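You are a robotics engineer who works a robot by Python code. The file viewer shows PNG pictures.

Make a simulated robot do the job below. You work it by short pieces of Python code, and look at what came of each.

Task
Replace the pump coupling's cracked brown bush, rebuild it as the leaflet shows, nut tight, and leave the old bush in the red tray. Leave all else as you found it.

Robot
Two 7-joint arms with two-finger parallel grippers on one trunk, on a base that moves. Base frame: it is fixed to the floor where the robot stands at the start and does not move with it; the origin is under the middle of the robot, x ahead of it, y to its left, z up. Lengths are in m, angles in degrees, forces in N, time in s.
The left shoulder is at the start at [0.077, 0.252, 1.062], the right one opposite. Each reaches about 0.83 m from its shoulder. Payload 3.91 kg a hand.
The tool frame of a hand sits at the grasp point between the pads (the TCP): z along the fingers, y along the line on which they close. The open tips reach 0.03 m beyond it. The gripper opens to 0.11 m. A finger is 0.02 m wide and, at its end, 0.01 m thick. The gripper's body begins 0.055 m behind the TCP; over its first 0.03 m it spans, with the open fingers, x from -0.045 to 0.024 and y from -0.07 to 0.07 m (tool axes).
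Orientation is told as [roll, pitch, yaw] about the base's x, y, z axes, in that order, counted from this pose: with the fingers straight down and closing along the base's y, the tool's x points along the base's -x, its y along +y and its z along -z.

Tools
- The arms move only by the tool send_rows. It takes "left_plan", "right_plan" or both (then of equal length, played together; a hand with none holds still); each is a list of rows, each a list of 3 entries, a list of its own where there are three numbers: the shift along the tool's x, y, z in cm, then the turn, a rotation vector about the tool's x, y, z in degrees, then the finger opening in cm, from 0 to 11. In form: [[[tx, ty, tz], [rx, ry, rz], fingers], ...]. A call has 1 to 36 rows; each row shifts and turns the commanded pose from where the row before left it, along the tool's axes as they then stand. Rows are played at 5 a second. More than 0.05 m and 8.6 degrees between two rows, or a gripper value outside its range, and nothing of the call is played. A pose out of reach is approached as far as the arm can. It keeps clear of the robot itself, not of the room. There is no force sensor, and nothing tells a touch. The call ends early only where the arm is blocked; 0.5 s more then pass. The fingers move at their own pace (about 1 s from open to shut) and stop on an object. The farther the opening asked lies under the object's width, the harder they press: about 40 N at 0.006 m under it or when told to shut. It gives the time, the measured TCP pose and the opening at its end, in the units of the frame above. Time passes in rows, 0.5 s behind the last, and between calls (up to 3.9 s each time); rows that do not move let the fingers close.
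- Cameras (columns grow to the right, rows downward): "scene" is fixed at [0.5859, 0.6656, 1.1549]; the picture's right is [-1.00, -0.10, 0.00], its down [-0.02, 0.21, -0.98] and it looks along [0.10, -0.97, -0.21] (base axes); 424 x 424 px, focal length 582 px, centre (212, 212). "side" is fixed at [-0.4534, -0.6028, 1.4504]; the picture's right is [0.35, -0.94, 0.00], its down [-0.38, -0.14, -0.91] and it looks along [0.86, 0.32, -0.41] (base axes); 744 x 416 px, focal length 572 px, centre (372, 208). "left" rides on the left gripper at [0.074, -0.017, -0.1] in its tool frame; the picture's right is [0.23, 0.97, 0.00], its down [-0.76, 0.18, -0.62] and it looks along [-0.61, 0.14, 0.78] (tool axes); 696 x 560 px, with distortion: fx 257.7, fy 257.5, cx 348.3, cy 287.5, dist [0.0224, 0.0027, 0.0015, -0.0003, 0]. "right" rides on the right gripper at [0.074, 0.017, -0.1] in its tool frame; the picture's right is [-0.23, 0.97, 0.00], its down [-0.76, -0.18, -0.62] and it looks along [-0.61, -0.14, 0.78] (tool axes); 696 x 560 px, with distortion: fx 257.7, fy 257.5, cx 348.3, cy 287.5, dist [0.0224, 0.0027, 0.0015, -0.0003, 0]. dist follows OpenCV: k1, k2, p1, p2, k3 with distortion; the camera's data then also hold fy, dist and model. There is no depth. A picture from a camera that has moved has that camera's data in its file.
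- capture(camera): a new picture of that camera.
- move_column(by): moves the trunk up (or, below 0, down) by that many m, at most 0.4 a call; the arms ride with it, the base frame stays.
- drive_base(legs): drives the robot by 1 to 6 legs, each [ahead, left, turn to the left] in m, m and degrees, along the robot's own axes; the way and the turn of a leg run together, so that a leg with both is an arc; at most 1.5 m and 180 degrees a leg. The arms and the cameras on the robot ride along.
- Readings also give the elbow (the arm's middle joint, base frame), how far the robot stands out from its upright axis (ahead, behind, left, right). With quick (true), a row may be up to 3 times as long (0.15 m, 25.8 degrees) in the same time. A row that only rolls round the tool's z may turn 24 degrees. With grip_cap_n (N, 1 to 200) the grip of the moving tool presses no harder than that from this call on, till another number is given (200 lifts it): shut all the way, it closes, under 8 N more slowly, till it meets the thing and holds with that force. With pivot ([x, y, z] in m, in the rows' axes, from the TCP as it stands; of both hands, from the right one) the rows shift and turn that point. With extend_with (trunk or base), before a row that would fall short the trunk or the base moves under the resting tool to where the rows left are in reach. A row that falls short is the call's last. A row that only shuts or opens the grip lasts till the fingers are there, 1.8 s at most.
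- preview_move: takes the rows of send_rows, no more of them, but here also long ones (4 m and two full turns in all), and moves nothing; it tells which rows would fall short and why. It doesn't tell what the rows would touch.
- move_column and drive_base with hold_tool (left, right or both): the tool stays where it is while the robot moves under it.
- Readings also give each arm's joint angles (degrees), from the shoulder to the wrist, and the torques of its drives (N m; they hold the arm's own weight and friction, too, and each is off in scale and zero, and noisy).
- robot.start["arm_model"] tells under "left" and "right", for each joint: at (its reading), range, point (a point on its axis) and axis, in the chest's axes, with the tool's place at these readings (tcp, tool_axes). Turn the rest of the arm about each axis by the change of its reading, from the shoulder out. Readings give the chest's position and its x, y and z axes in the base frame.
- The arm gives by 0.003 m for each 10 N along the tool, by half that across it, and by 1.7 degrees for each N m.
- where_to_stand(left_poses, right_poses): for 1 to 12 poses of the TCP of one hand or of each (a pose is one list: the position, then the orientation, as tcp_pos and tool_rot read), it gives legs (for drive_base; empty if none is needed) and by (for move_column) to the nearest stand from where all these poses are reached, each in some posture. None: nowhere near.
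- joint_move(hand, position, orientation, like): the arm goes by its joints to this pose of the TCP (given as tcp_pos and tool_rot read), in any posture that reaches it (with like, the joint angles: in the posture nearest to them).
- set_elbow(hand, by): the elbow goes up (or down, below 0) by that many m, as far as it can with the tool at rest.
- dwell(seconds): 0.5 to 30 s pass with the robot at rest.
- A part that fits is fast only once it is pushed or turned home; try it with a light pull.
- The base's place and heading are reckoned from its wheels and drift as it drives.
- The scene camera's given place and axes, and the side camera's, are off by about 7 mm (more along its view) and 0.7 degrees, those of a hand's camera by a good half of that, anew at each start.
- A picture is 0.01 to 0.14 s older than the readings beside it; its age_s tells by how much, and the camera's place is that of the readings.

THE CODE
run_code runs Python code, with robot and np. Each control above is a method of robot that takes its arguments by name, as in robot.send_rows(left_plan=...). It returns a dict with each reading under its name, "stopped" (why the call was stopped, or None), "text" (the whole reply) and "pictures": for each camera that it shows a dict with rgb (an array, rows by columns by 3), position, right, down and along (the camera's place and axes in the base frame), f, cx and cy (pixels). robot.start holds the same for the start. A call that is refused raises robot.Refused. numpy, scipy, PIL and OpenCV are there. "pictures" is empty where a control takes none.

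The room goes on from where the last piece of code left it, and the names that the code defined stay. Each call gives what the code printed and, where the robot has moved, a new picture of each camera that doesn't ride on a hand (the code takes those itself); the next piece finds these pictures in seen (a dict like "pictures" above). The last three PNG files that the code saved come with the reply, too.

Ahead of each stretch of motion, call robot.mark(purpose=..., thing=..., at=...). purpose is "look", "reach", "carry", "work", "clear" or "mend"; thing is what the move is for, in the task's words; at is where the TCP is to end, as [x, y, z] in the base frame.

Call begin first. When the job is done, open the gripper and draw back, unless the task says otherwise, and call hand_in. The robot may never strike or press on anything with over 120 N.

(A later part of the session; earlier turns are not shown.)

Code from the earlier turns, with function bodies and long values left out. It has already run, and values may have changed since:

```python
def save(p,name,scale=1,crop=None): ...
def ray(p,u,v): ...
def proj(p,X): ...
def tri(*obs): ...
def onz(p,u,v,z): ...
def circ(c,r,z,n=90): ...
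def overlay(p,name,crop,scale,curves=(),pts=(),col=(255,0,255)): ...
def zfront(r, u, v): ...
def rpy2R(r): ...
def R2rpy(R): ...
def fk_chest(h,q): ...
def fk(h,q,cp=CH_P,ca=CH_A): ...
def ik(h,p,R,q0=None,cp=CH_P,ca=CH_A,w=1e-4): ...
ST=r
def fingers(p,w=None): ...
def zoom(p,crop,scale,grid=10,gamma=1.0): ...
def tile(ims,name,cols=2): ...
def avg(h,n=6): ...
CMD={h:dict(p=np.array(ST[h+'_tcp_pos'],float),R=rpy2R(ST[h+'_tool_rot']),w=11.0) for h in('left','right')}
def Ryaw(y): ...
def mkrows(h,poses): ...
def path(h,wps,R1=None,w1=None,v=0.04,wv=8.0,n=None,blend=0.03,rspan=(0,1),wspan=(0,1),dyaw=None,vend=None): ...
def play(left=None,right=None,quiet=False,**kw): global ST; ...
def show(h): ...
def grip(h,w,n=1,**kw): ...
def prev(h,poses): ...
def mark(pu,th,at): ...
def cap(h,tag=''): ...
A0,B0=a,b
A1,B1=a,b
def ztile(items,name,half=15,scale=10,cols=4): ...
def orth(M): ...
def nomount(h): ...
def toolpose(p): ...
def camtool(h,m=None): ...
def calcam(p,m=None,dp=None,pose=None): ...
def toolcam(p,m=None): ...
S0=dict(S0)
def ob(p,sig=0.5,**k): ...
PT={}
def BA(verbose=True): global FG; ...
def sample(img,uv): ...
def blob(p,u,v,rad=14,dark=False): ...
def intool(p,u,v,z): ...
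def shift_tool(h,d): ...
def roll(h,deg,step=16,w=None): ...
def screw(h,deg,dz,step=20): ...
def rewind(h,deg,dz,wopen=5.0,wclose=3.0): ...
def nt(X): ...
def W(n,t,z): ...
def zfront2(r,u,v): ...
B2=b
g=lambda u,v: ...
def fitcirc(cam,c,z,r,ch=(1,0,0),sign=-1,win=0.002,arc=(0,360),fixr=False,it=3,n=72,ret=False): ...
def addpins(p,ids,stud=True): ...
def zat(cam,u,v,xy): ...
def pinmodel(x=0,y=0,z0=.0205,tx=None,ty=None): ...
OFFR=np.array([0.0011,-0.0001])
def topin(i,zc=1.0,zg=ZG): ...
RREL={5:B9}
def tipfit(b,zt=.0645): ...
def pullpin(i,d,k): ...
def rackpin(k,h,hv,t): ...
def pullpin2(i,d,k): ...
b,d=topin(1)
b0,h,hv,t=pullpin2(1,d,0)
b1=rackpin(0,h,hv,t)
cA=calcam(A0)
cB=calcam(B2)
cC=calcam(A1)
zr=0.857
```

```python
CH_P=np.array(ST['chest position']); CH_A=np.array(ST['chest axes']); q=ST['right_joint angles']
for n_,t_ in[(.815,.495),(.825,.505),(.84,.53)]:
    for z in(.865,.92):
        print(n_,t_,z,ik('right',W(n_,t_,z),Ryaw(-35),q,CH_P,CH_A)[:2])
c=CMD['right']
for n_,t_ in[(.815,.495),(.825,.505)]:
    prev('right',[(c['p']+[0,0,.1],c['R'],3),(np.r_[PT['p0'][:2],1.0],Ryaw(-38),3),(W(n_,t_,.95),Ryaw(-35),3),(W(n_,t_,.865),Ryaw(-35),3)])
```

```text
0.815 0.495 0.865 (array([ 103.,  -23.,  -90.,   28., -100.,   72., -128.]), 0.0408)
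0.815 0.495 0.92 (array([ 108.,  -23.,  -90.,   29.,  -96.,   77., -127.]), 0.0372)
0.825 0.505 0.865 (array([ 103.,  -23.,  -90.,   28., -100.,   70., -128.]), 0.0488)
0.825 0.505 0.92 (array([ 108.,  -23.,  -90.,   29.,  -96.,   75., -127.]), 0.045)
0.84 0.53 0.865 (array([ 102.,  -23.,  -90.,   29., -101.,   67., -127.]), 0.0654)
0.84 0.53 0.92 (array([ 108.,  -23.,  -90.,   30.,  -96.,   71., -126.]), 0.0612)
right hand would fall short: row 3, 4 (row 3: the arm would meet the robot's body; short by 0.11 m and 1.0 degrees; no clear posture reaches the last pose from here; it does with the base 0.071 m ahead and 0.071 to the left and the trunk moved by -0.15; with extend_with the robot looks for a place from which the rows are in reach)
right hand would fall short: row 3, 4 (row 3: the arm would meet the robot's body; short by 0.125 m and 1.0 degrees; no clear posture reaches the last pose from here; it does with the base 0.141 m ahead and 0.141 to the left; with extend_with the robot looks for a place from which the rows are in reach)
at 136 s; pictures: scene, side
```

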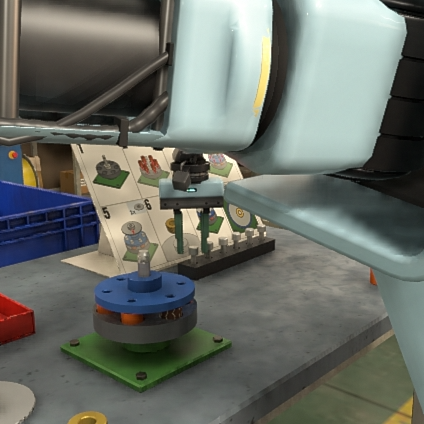

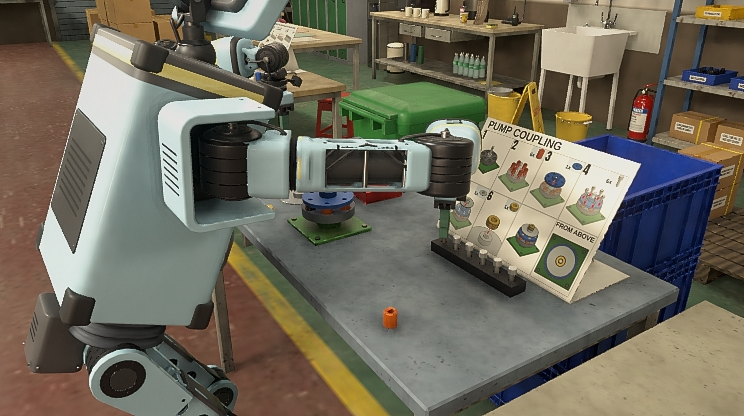

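```python
c=CMD['right']; p0=c['p'].copy(); DYAW=-60
DG=np.r_[PT['stud'][:2]-OFFR,0.9405]
mark('reach','blue disc',DG)
play(right=path('right',[np.r_[p0[:2],0.975],np.r_[DG[:2],1.02],DG+[0,0,.003]],Ryaw(DYAW),6.2,v=0.042,blend=[0.045,0.03],rspan=(.15,.8),wspan=(.2,.7))+[(DG,Ryaw(DYAW),6.2)])
b=cap('right','disc1'); DS1=b; cb=calcam(b); print(cb['P'],cb['R'].T@(PT['stud']-cb['P'])*1e3)
def discfit(b,zt=0.9068,ctr=None,show=True):
    cb=calcam(b); ctr=PT['stud'] if ctr is None else ctr
    X,r_,q_=fitcirc(cb,ctr,zt+.016,.022,ch=(1,1,1),sign=0,win=.003); print('hub',((X-ctr)*1e3)[:2].round(2),round(r_*1e3,2),round(q_,2),'tool',(cb['R'].T@(X-cb['P'])*1e3).round(2))
    return X
X=discfit(b)
HA=np.radians(142.3-60*np.arange(6)); HOLE=[PT['stud'][:2]+.048*np.array([np.cos(a),np.sin(a)]) for a in HA]
overlay(cb,'a.png',(180,50,520,330),3.5,[circ(x,.007,.9068) for x in HOLE]+[circ(X,.022,.9228),circ(X,.066,.9068)],[PT['stud']])
```

```text
right t 138.8 tcp [0.7417, -0.0309, 0.9379] rot [-0.2, 0.0, -60.3] w 0.0623 | err mm [ 1.6 -1.1 -2.6] deg [-0.1  0.2 -0.3] 
   q [114.1, -0.7, -95.7, 89.2, -90.0, 84.4, -64.6] tau [17.5, -0.19, 7.95, -0.17, -0.04, -0.14, 0.05]
[ 0.74252255 -0.03033497  0.93778386] [  0.99205097  -0.96622203 -16.77262671]
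hub [0.16 1.09] 21.69 0.53 tool [ 1.86 -0.18 14.98]
at 139 s; pictures: scene, side, a.png
```

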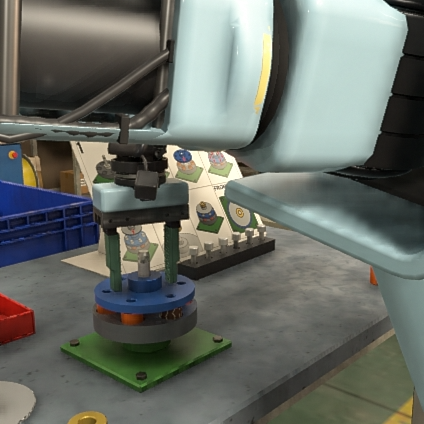

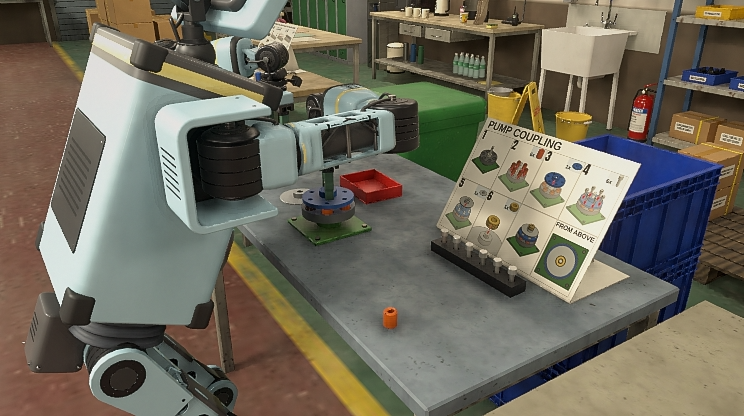

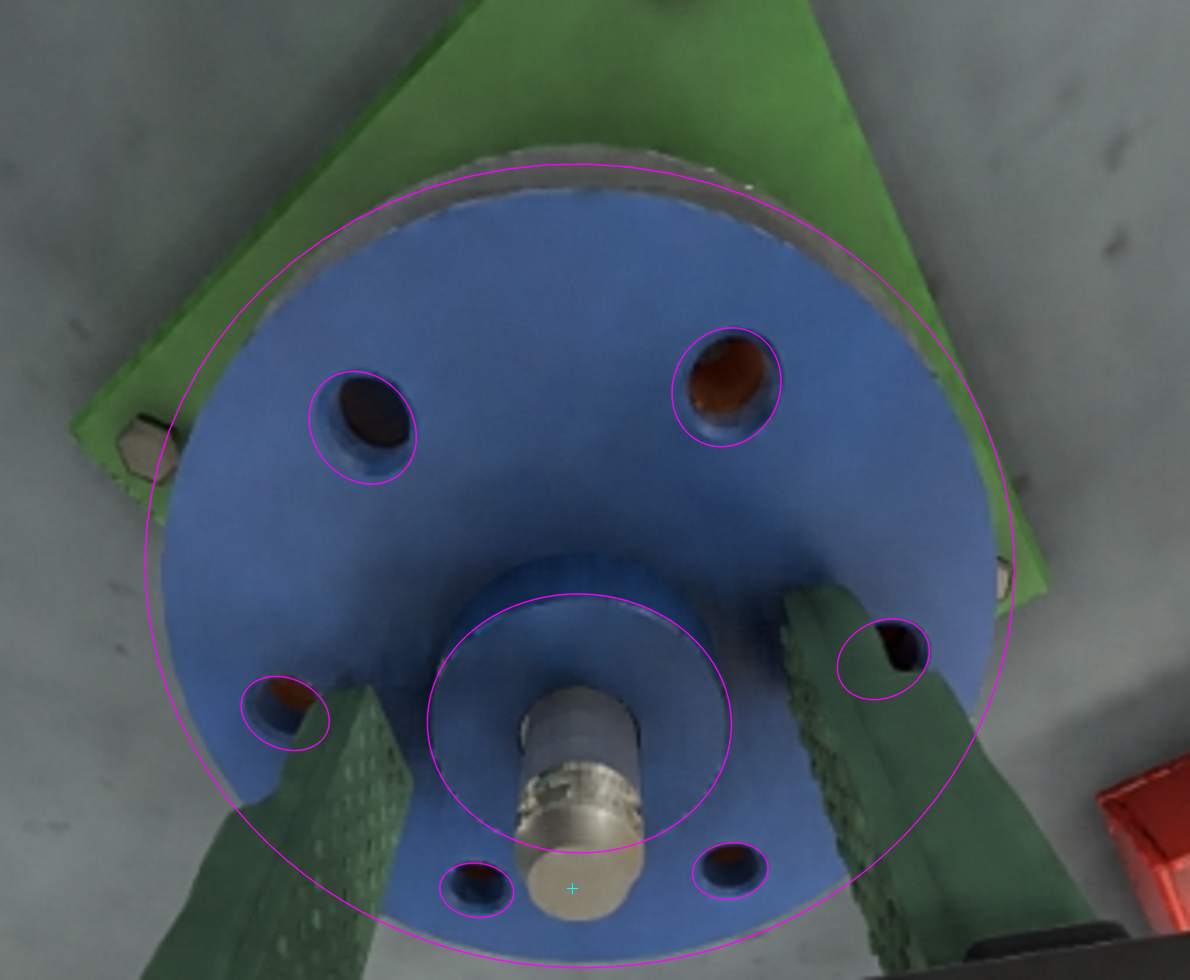

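```python
c=CMD['right']; DG=shift_tool('right',[1.2,-0.3,-0.5])
mark('carry','blue disc',DG+[0,0,.08])
play(right=[(DG,c['R'],5.0),(DG,c['R'],3.4)])
DS2=cap('right','disc2'); print(calcam(DS2)['P'])
play(right=[(DG+[0,0,z],c['R'],3.4) for z in(.003,.010,.020,.032,.046,.060,.072,.079,.081)])
b=cap('right','disc3'); DS3=b; print(calcam(b)['P'])
tile([zoom(x,(200,60,500,340),2.2) for x in (DS2,b)],'a.png')
S7=cap('scene'); save(S7,'b.png',6,(80,190,210,350))
a=cap('left','hub'); A8=a; save(a,'c.png',4,(496,160,696,380))
```

```text
right t 139.5 tcp [0.7405, -0.0295, 0.9388] rot [-0.2, 0.1, -60.3] w 0.0404 | err mm [ 1.2 -0.6 -2.2] deg [-0.   0.2 -0.3] 
   q [114.1, -0.6, -95.6, 89.4, -89.9, 84.5, -64.3] tau [17.8, -0.7, 7.7, -0.29, 0.03, 0.13, 0.03]
[ 0.74090939 -0.03012313  0.93884681]
right t 141.7 tcp [0.7407, -0.031, 1.0213] rot [-0.1, 0.1, -60.3] w 0.0406 | err mm [ 1.4 -2.1 -0.7] deg [ 0.   0.1 -0.3] 
   q [120.9, -0.5, -89.0, 88.8, -83.3, 91.2, -64.9] tau [19.19, 0.09, 9.23, -1.08, 0.07, -0.04, -0.08]
[ 0.74145154 -0.03096083  1.02043616]
at 142 s; pictures: scene, side, a.png, b.png, c.png
```

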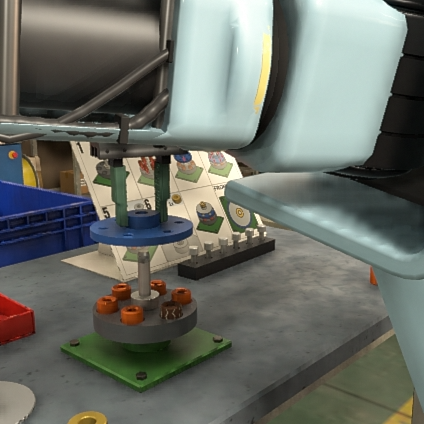

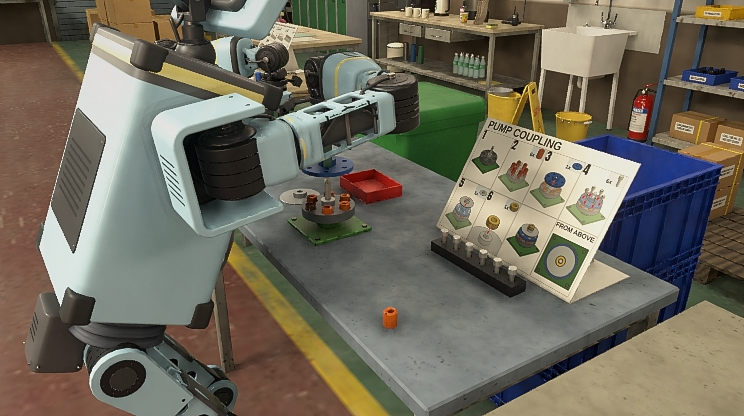

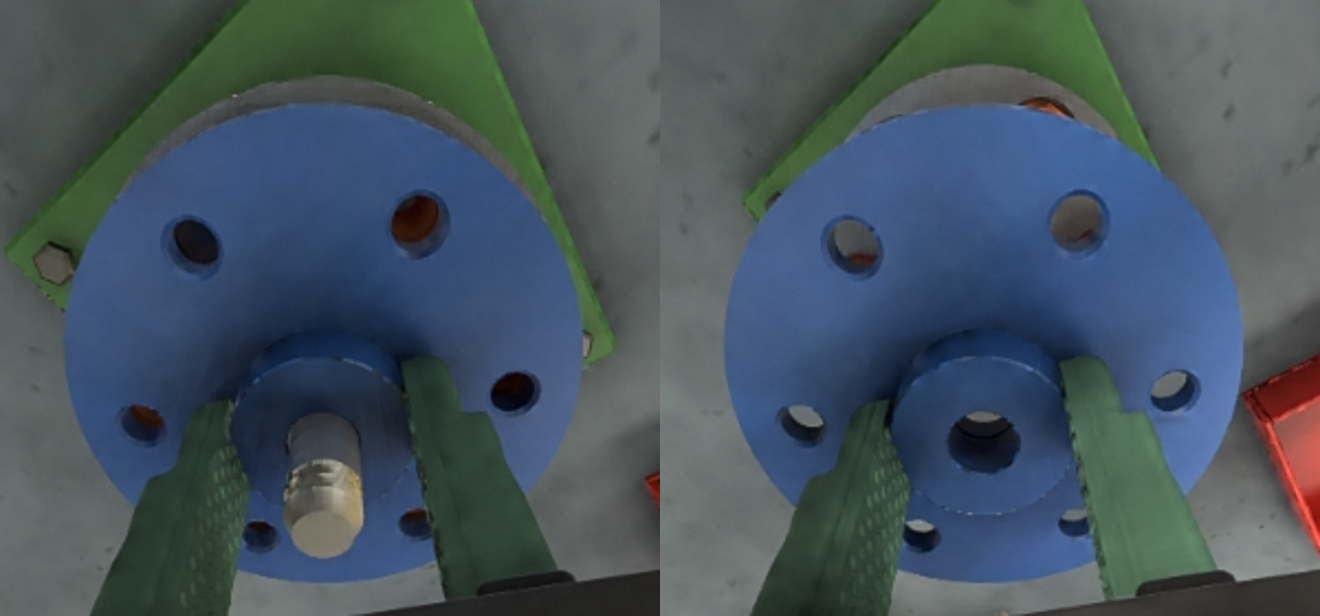

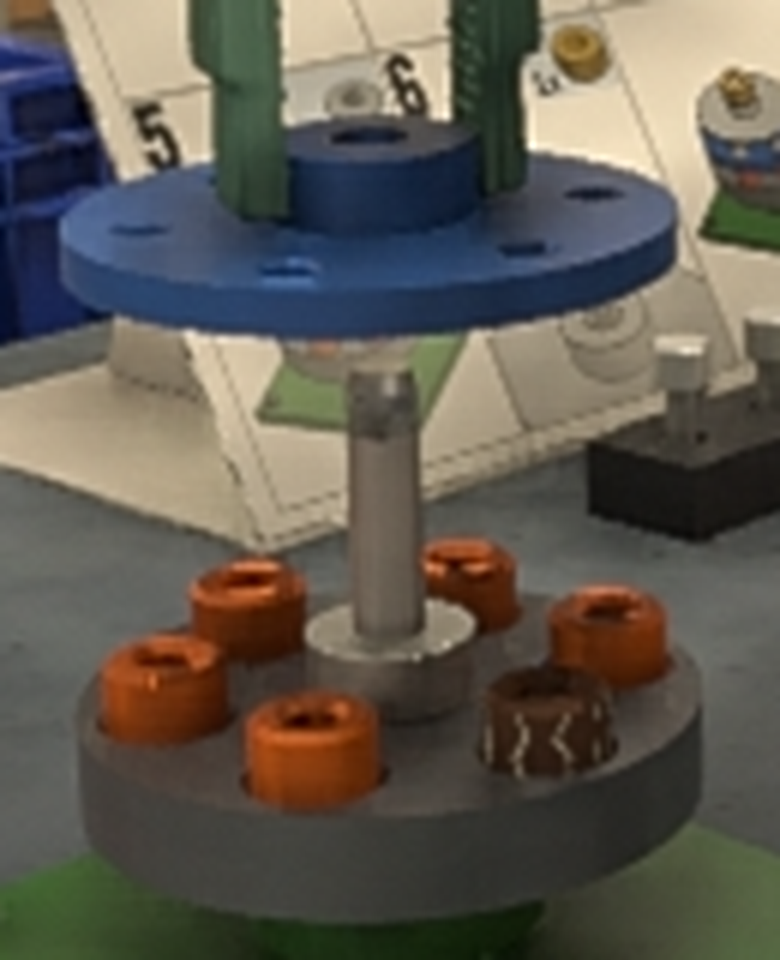

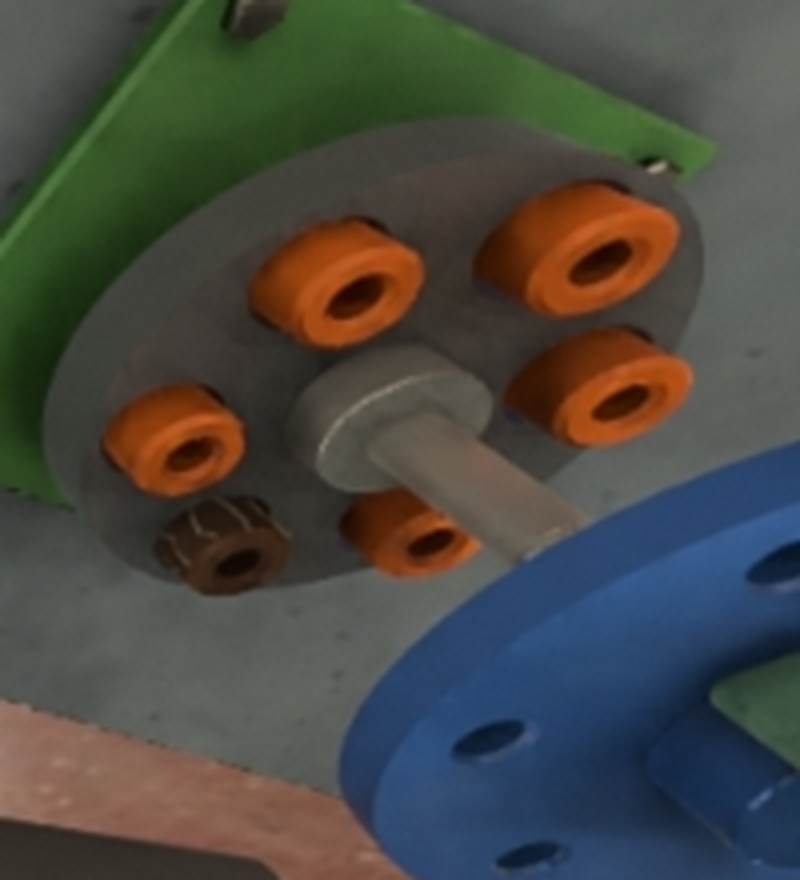

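```python
DP=W(0.62,0.17,0.8635)
c=CMD['right']; p0=c['p'].copy()
ps=path('right',[np.r_[DP[:2],p0[2]],DP+[0,0,.012]],v=0.036,blend=[0.085])
ps+=[(DP+[0,0,z],c['R'],3.4) for z in(.006,.002,0)]
prev('right',ps)
mark('carry','blue disc',DP)
play(right=ps)
b=cap('right','disc4'); DS4=b; print(calcam(b)['P'])
save(b,'a.png',1.5)
S8=cap('scene'); save(S8,'b.png',5,(80,220,320,380))
a=cap('left','hub'); A8=a; save(a,'c.png',4,(496,160,696,380))
```

```text
every row is in reach
right t 145.0 tcp [0.6045, -0.2148, 0.8634] rot [-0.2, 0.1, -60.3] w 0.0406 | err mm [-0.9  1.6 -0.1] deg [-0.   0.2 -0.3] 
   q [105.0, 38.0, -99.9, 116.1, -103.2, 79.5, -74.4] tau [15.33, 0.33, 7.46, 1.57, -0.08, -0.29, -0.03]
[ 0.60466911 -0.21573175  0.86254435]
at 145 s; pictures: scene, side, a.png, b.png, c.png
```

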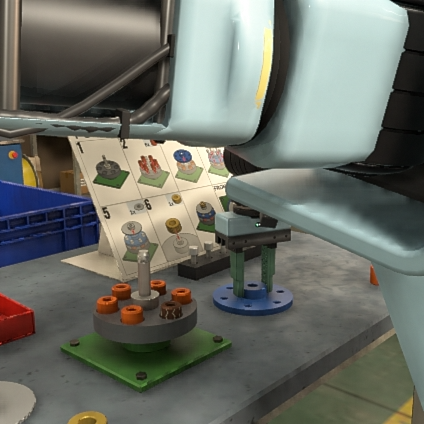

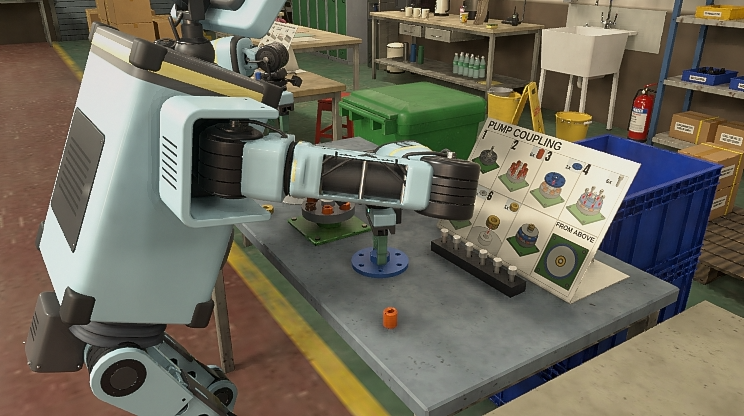

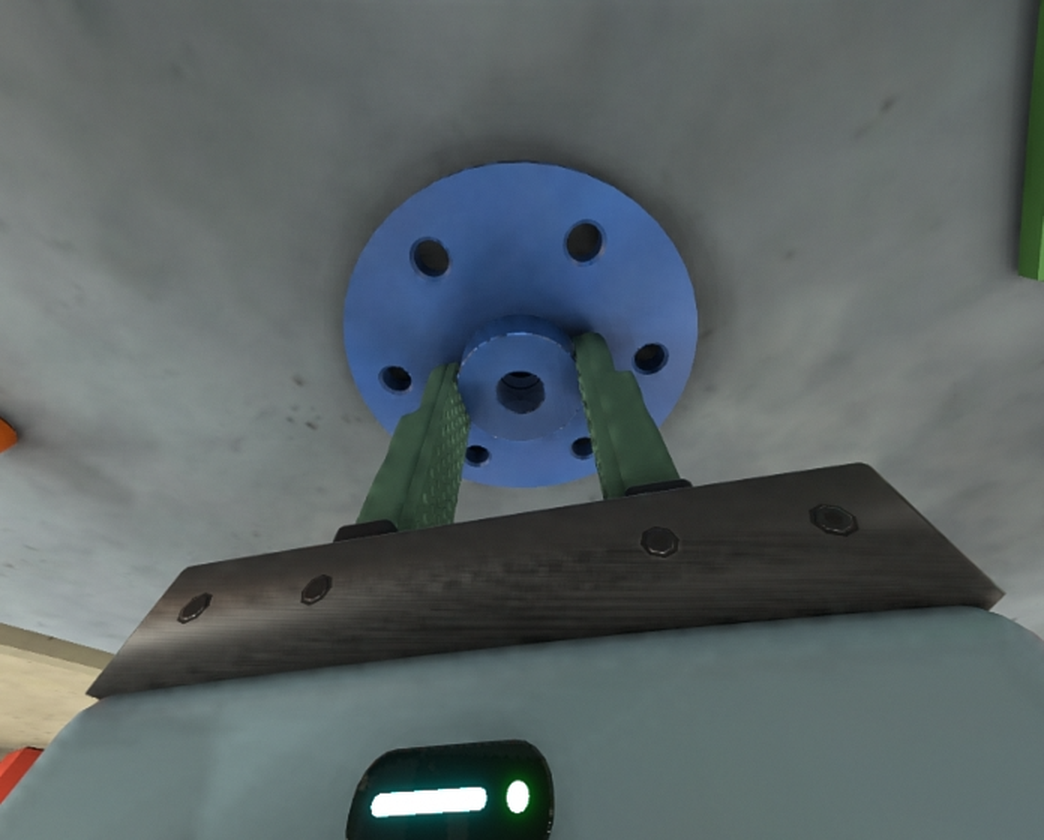

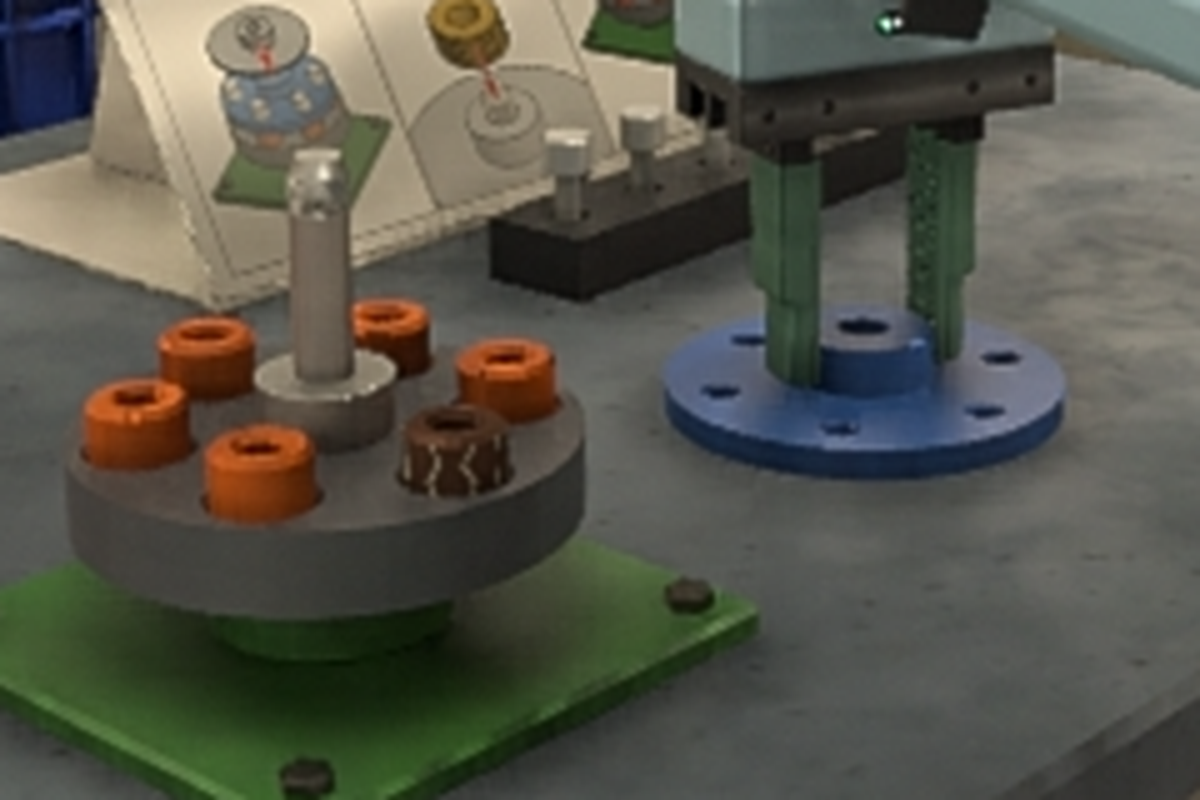

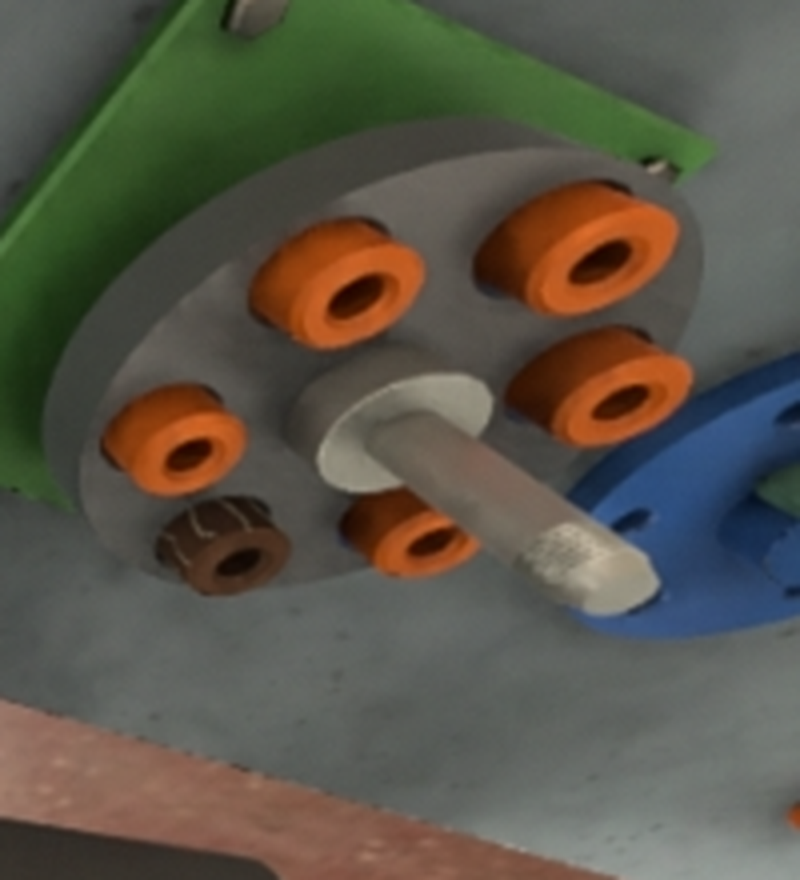

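```python
cs=calcam(S0)
print('bush tops',[zat(cs,80+u/5,220+v/5,HOLE[i]) for i,(u,v) in {0:(455,421),1:(260,444),2:(136,396),3:(207,333),5:(506,356)}.items()])
c=CMD['right']; p0=c['p'].copy()
mark('clear','blue disc',p0+[0,0,.05])
play(right=[(p0,c['R'],6.2)],quiet=True)
DS5=cap('right','disc5')
BYAW=-37.7
tgt=np.r_[PT['bush'][:2],0.905]
ps=path('right',[np.r_[p0[:2],0.925],np.r_[tgt[:2],0.935],tgt],Ryaw(BYAW),4.4,v=0.04,blend=[0.03,0.025],rspan=(.2,.9),wspan=(.25,.8))
prev('right',ps)
mark('reach','new bush',tgt)
play(right=ps)
b=cap('right','nb1'); NB1=b; cb=calcam(b); print(cb['P'])
X,r_,q_=fitcirc(cb,PT['bush'],PT['bush'][2],.0055,ch=(1,0,0),sign=1,win=.003); print(X,r_,q_,cb['R'].T@(X-cb['P'])*1e3)
overlay(cb,'a.png',(290,160,410,290),7,[circ(X,r_,X[2]),circ(X,.0135,X[2]),circ(X,.0135,X[2]-.029)])
tile([zoom(x,(200,60,500,340),2.2) for x in (DS4,DS5)],'b.png')
```

```text
bush tops [array([ 7.032e-01, -6.000e-04,  8.955e-01]), array([0.7478, 0.0177, 0.8958]), array([ 0.7858, -0.0117,  0.8961]), array([ 0.7791, -0.0593,  0.8959]), array([ 0.6971, -0.0481,  0.8951])]
every row is in reach
right t 148.2 tcp [0.3912, -0.3148, 0.9025] rot [-0.1, 0.1, -38.0] w 0.0437 | err mm [-0.6 -0.7 -2.5] deg [-0.   0.1 -0.3] 
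   q [106.6, 86.3, -99.7, 142.3, -103.8, 80.2, -119.5] tau [6.37, 0.96, 5.67, 1.59, 0.0, 0.01, 0.04]
[ 0.3922584  -0.31481527  0.90176421]
[ 0.39077696 -0.31363489  0.84973156] 0.005971434580773409 0.625 [ 1.74959459  0.12056391 52.03758203]
at 148 s; pictures: scene, side, a.png, b.png
```

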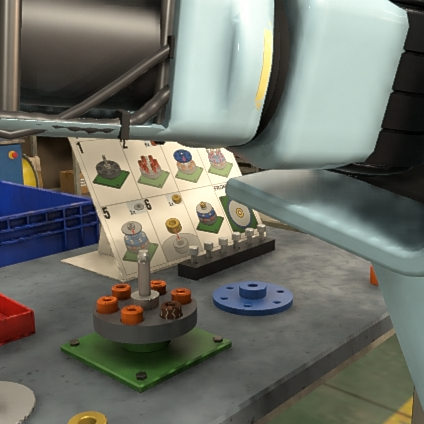

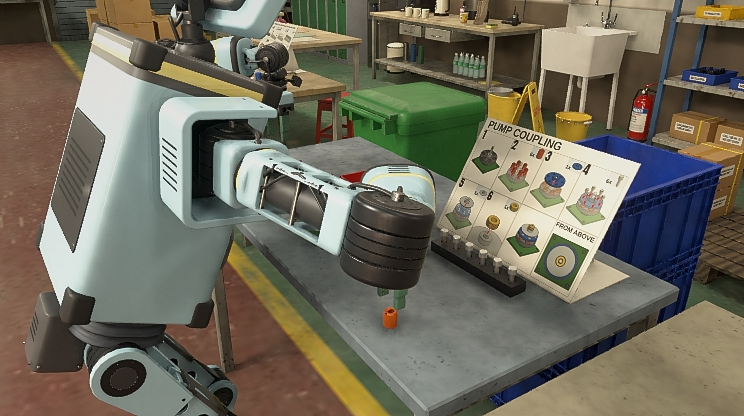

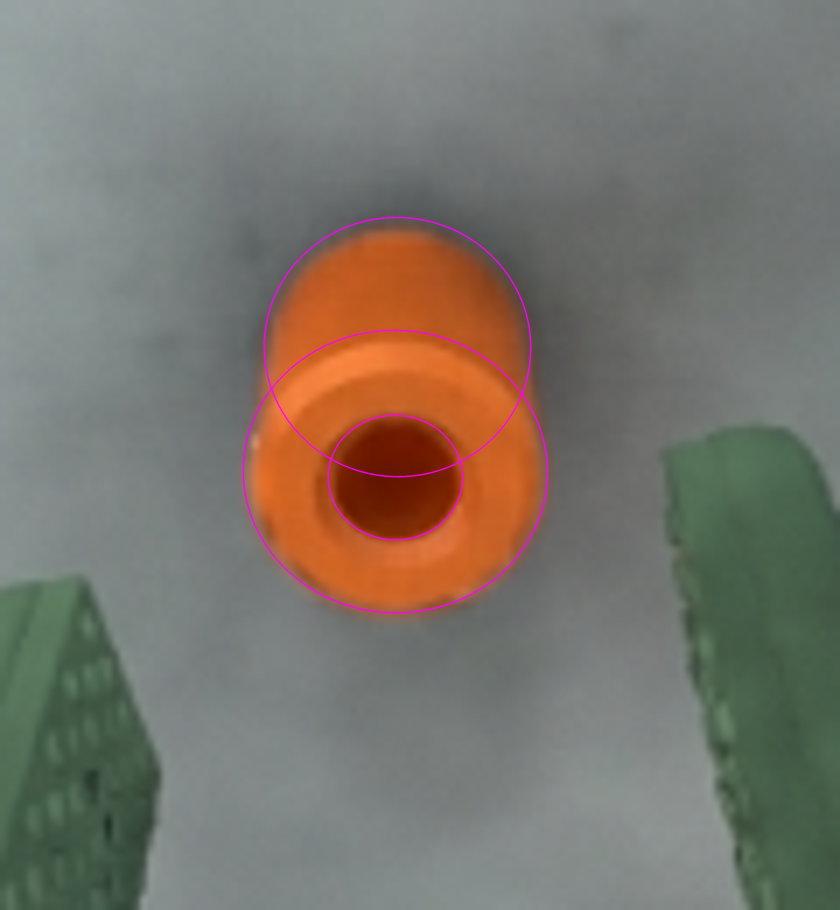

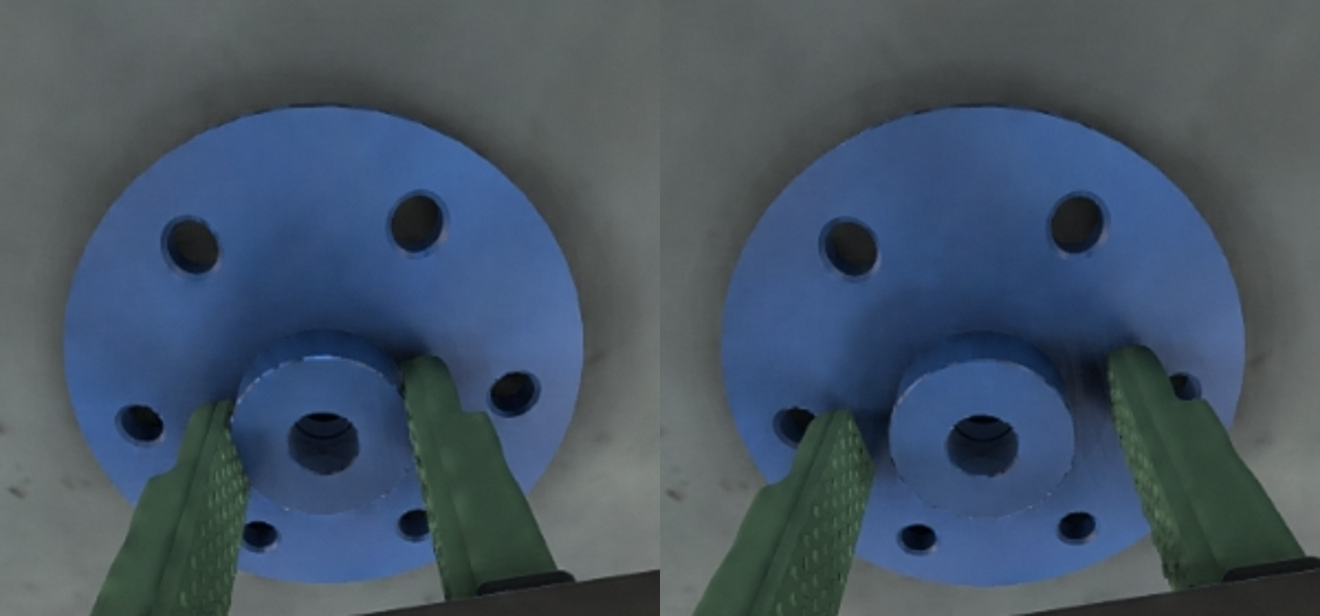

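```python
OFFL=np.array([0.0012,-0.0014]); ZB=0.8957
tgt=np.r_[HOLE[0]-OFFL,0.945]
ps=path('left',[np.r_[tgt[:2],1.01],tgt],Ryaw(142.3),3.6,v=0.04,blend=[0.045],rspan=(0,.7),wspan=(0,.7))
prev('left',ps)
mark('reach','brown bush',tgt)
play(left=ps)
a=cap('left','bb1'); BB1=a; ca=calcam(a); print(ca['P'])
BF={}
for i in range(6):
    try:
        X,r_,q_=fitcirc(ca,HOLE[i],ZB-.0015,.0057,ch=(1,0,0),sign=1,win=.0025); BF[i]=X; print(i,((X[:2]-HOLE[i])*1e3).round(2),round(r_*1e3,2),round(q_,2),(ca['R'].T@(X-ca['P'])*1e3).round(2))
    except Exception as e: print(i,e)
overlay(ca,'a.png',(200,0,520,310),3.7,[circ(x,.013,ZB-.002) for x in HOLE]+[circ(x,.0057,ZB-.0015) for x in HOLE],[PT['stud']])
```

```text
every row is in reach
left t 150.7 tcp [0.7036, 0.0004, 0.9468] rot [-0.1, -0.1, 142.0] w 0.0361 | err mm [ 1.5 -0.4  1.8] deg [ 0.1  0.  -0.3] 
   q [120.0, 30.4, -100.9, 124.3, -90.3, 80.8, 90.1] tau [14.54, 0.23, 6.68, -1.41, 0.02, 0.05, 0.02]
[0.70308501 0.00159864 0.94665541]
0 [-0.09  0.29] 5.47 1.0 [ 1.31  1.49 52.45]
1 [0.44 0.3 ] 5.49 0.86 [ 25.49 -40.55  52.46]
2 [0.56 0.42] 5.53 1.0 [ 73.51 -40.98  52.38]
3 [0.73 0.01] 5.6 0.67 [98.14  0.66 52.28]
4 [0.56 0.1 ] 5.54 0.96 [74.18 42.4  52.27]
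5 [0.05 0.36] 5.5 0.83 [25.62 42.78 52.36]
at 151 s; pictures: scene, side, a.png
```

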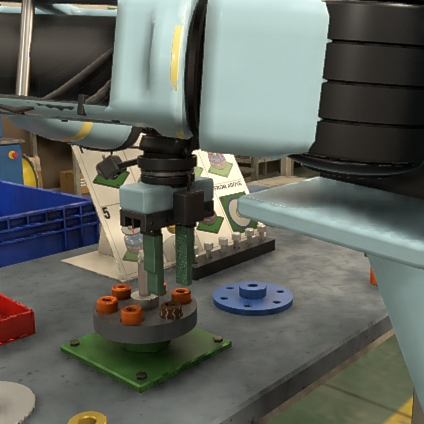

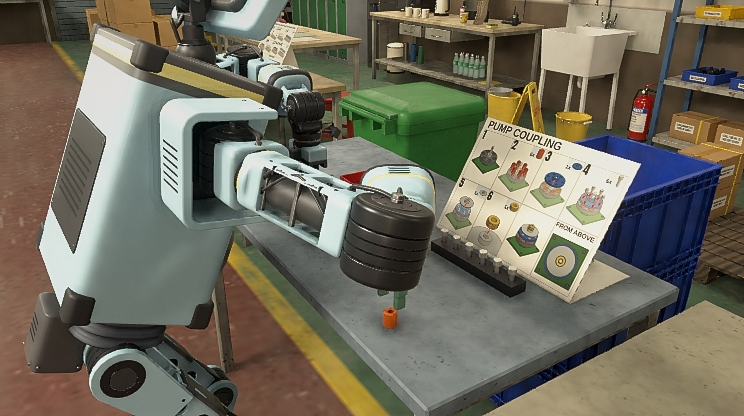

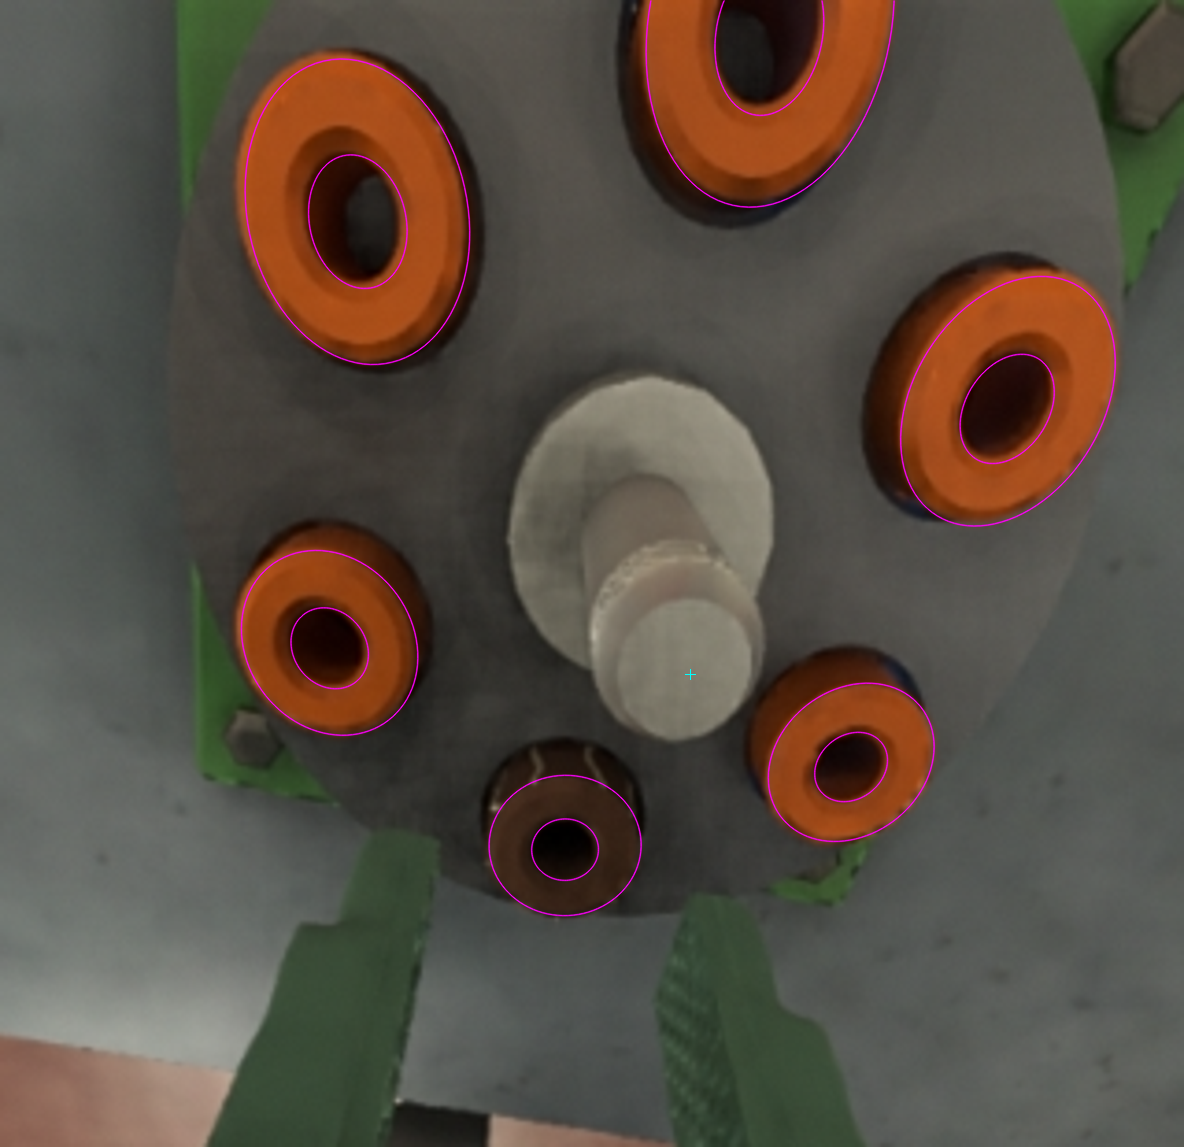

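```python
c=CMD['left']; p=shift_tool('left',[1.1,1.3,0]); BG=np.r_[p[:2],0.915]
mark('reach','brown bush',BG)
play(left=[(np.r_[p[:2],z],c['R'],3.6) for z in(.940,.930,.920,.915)])
a=cap('left','bb2'); ca=calcam(a)
X,r_,q_=fitcirc(ca,HOLE[0],ZB-.0015,.0055,ch=(1,0,0),sign=1,win=.0025); d=ca['R'].T@(X-ca['P'])*1e3; print(d.round(2),r_,q_,ca['P'])
assert np.abs(d[:2]).max()<3
dd=np.array([d[0],d[1],max(0,d[2]-21)]); dd[np.abs(dd)<.5]=0
BG=shift_tool('left',dd)
mark('work','brown bush',BG+[0,0,.03])
play(left=([(BG,c['R'],3.1)] if dd.any() else [])+[(BG,c['R'],1.9)])
a2=cap('left','bb3'); print(calcam(a2)['P'])
play(left=[(BG+[0,0,z],c['R'],1.9) for z in(.002,.005,.009)])
a3=cap('left','bb4'); print(calcam(a3)['P'])
tile([zoom(x,(290,190,410,310),4) for x in (a,a2,a3)],'a.png',3); save(cap('scene'),'b.png',8,(100,250,220,350))
```

```text
left t 151.7 tcp [0.7061, -0.0018, 0.915] rot [-0.1, -0.1, 142.0] w 0.0361 | err mm [ 4.  -0.9  0. ] deg [ 0.1  0.  -0.3] 
   q [116.5, 29.9, -103.2, 122.8, -94.8, 78.9, 89.8] tau [15.37, 0.28, 7.22, -0.93, 0.14, 0.12, -0.06]
[-2.02  1.56 20.92] 0.005757250164397944 0.7777777777777778 [ 0.70612928 -0.00121319  0.91512175]
left t 153.0 tcp [0.702, -0.0017, 0.9136] rot [-0.2, -0.1, 142.0] w 0.0249 | err mm [ 2.4 -0.8 -1.4] deg [ 0.2 -0.  -0.3] 
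   q [116.4, 29.6, -103.3, 123.0, -95.1, 78.9, 90.4] tau [14.52, -0.02, 7.29, -1.06, 0.17, 0.3, -0.19]
[ 7.02262353e-01 -8.90782637e-04  9.13921866e-01]
left t 154.0 tcp [0.7024, -0.0011, 0.9226] rot [-0.5, 0.0, 142.0] w 0.0249 | err mm [ 2.8 -0.2 -1.4] deg [ 0.4 -0.3 -0.3] 
   q [117.2, 29.5, -102.5, 123.3, -94.0, 79.7, 90.5] tau [14.55, 0.19, 7.49, -0.21, 0.2, -0.52, -0.16]
[ 0.70197655 -0.0010928   0.9225919 ]
at 154 s; pictures: scene, side, a.png, b.png
```

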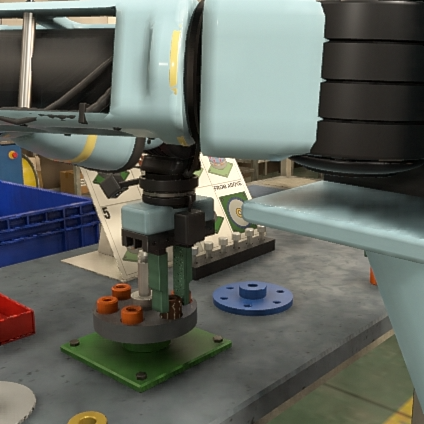

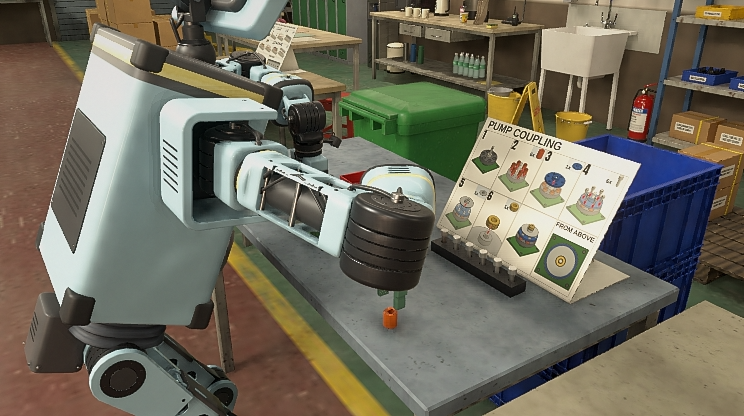

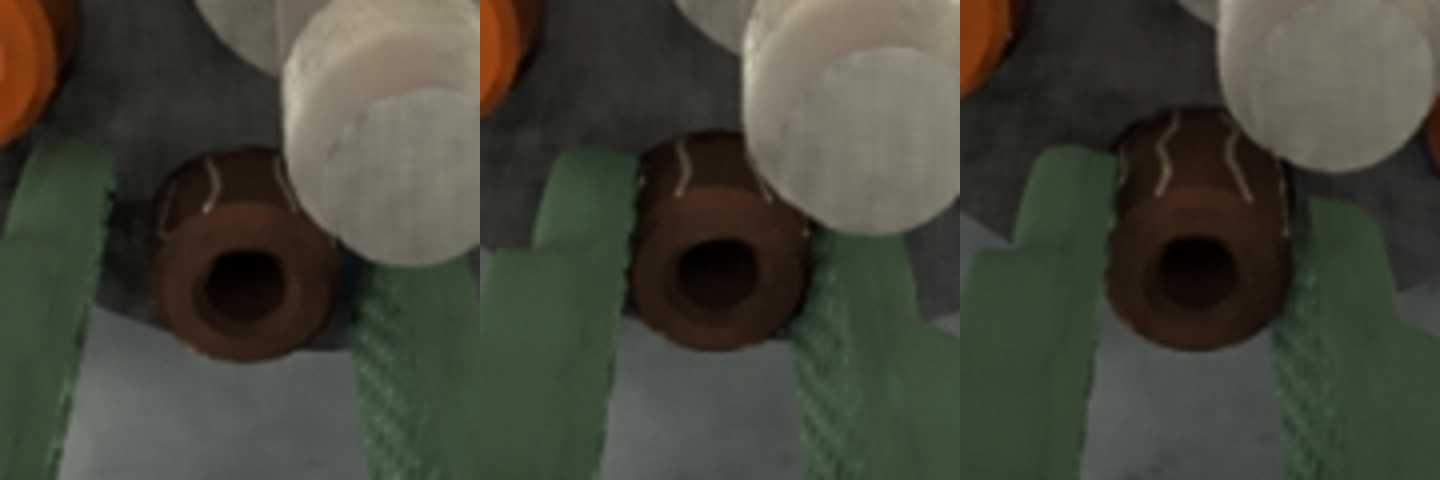

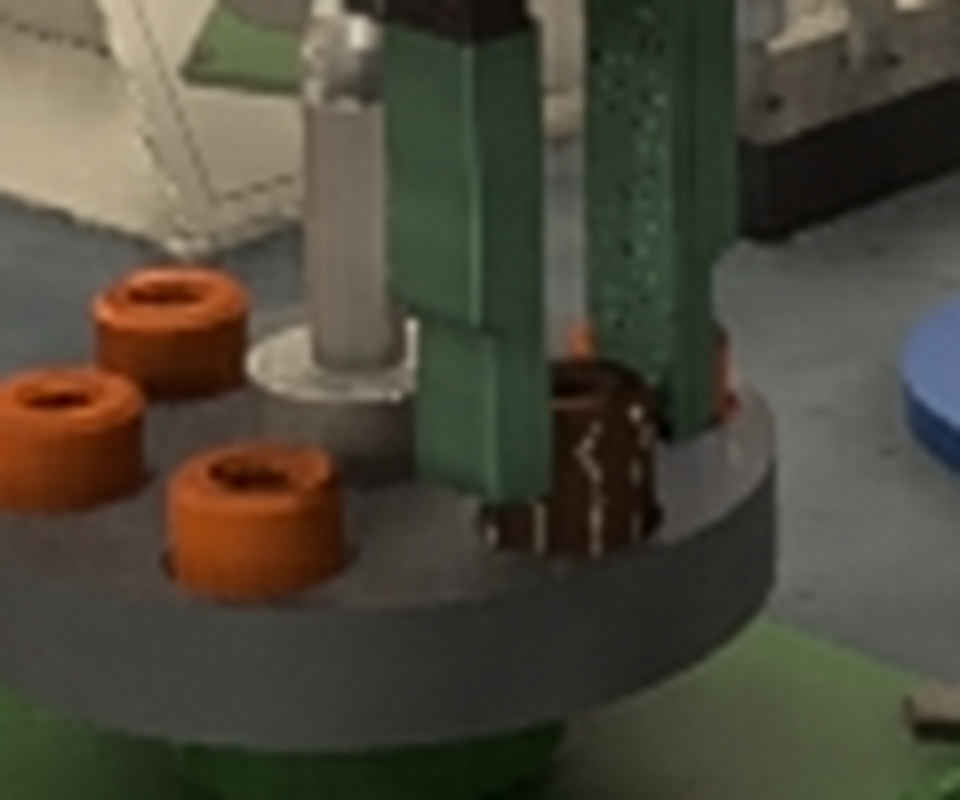

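```python
c=CMD['left']; p0=c['p'].copy(); TP=W(0.842,0.538,0.8735)
up=[(p0+[0,0,z],c['R'],1.9) for z in(.004,.012)]
sav=dict(c); c.update(p=up[-1][0])
ps=path('left',[np.r_[p0[:2],1.035],np.r_[TP[:2],1.0],TP+[0,0,.014]],v=0.04,blend=[0.04,0.07])
c.update(sav)
ps=up+ps+[(TP+[0,0,z],c['R'],1.9) for z in(.007,.002,0)]
prev('left',ps)
mark('carry','brown bush',TP)
play(left=ps)
a=cap('left','tray1'); print(calcam(a)['P'])
save(a,'a.png',1.5); save(cap('scene'),'b.png',5,(0,230,220,380)); save(cap('side'),'c.png',8,(290,140,420,250))
```

```text
every row is in reach
left t 158.1 tcp [0.9988, -0.0428, 0.8749] rot [-0.2, -0.1, 142.1] w 0.0249 | err mm [ 0.5 -0.6  1.4] deg [ 0.2 -0.  -0.2] 
   q [107.8, 23.9, -98.7, 56.3, -88.5, 77.9, 29.3] tau [19.09, 0.12, 5.9, -1.87, 0.06, 0.01, -0.13]
[ 0.9993698  -0.04216072  0.87439464]
at 158 s; pictures: scene, side, a.png, b.png, c.png
```

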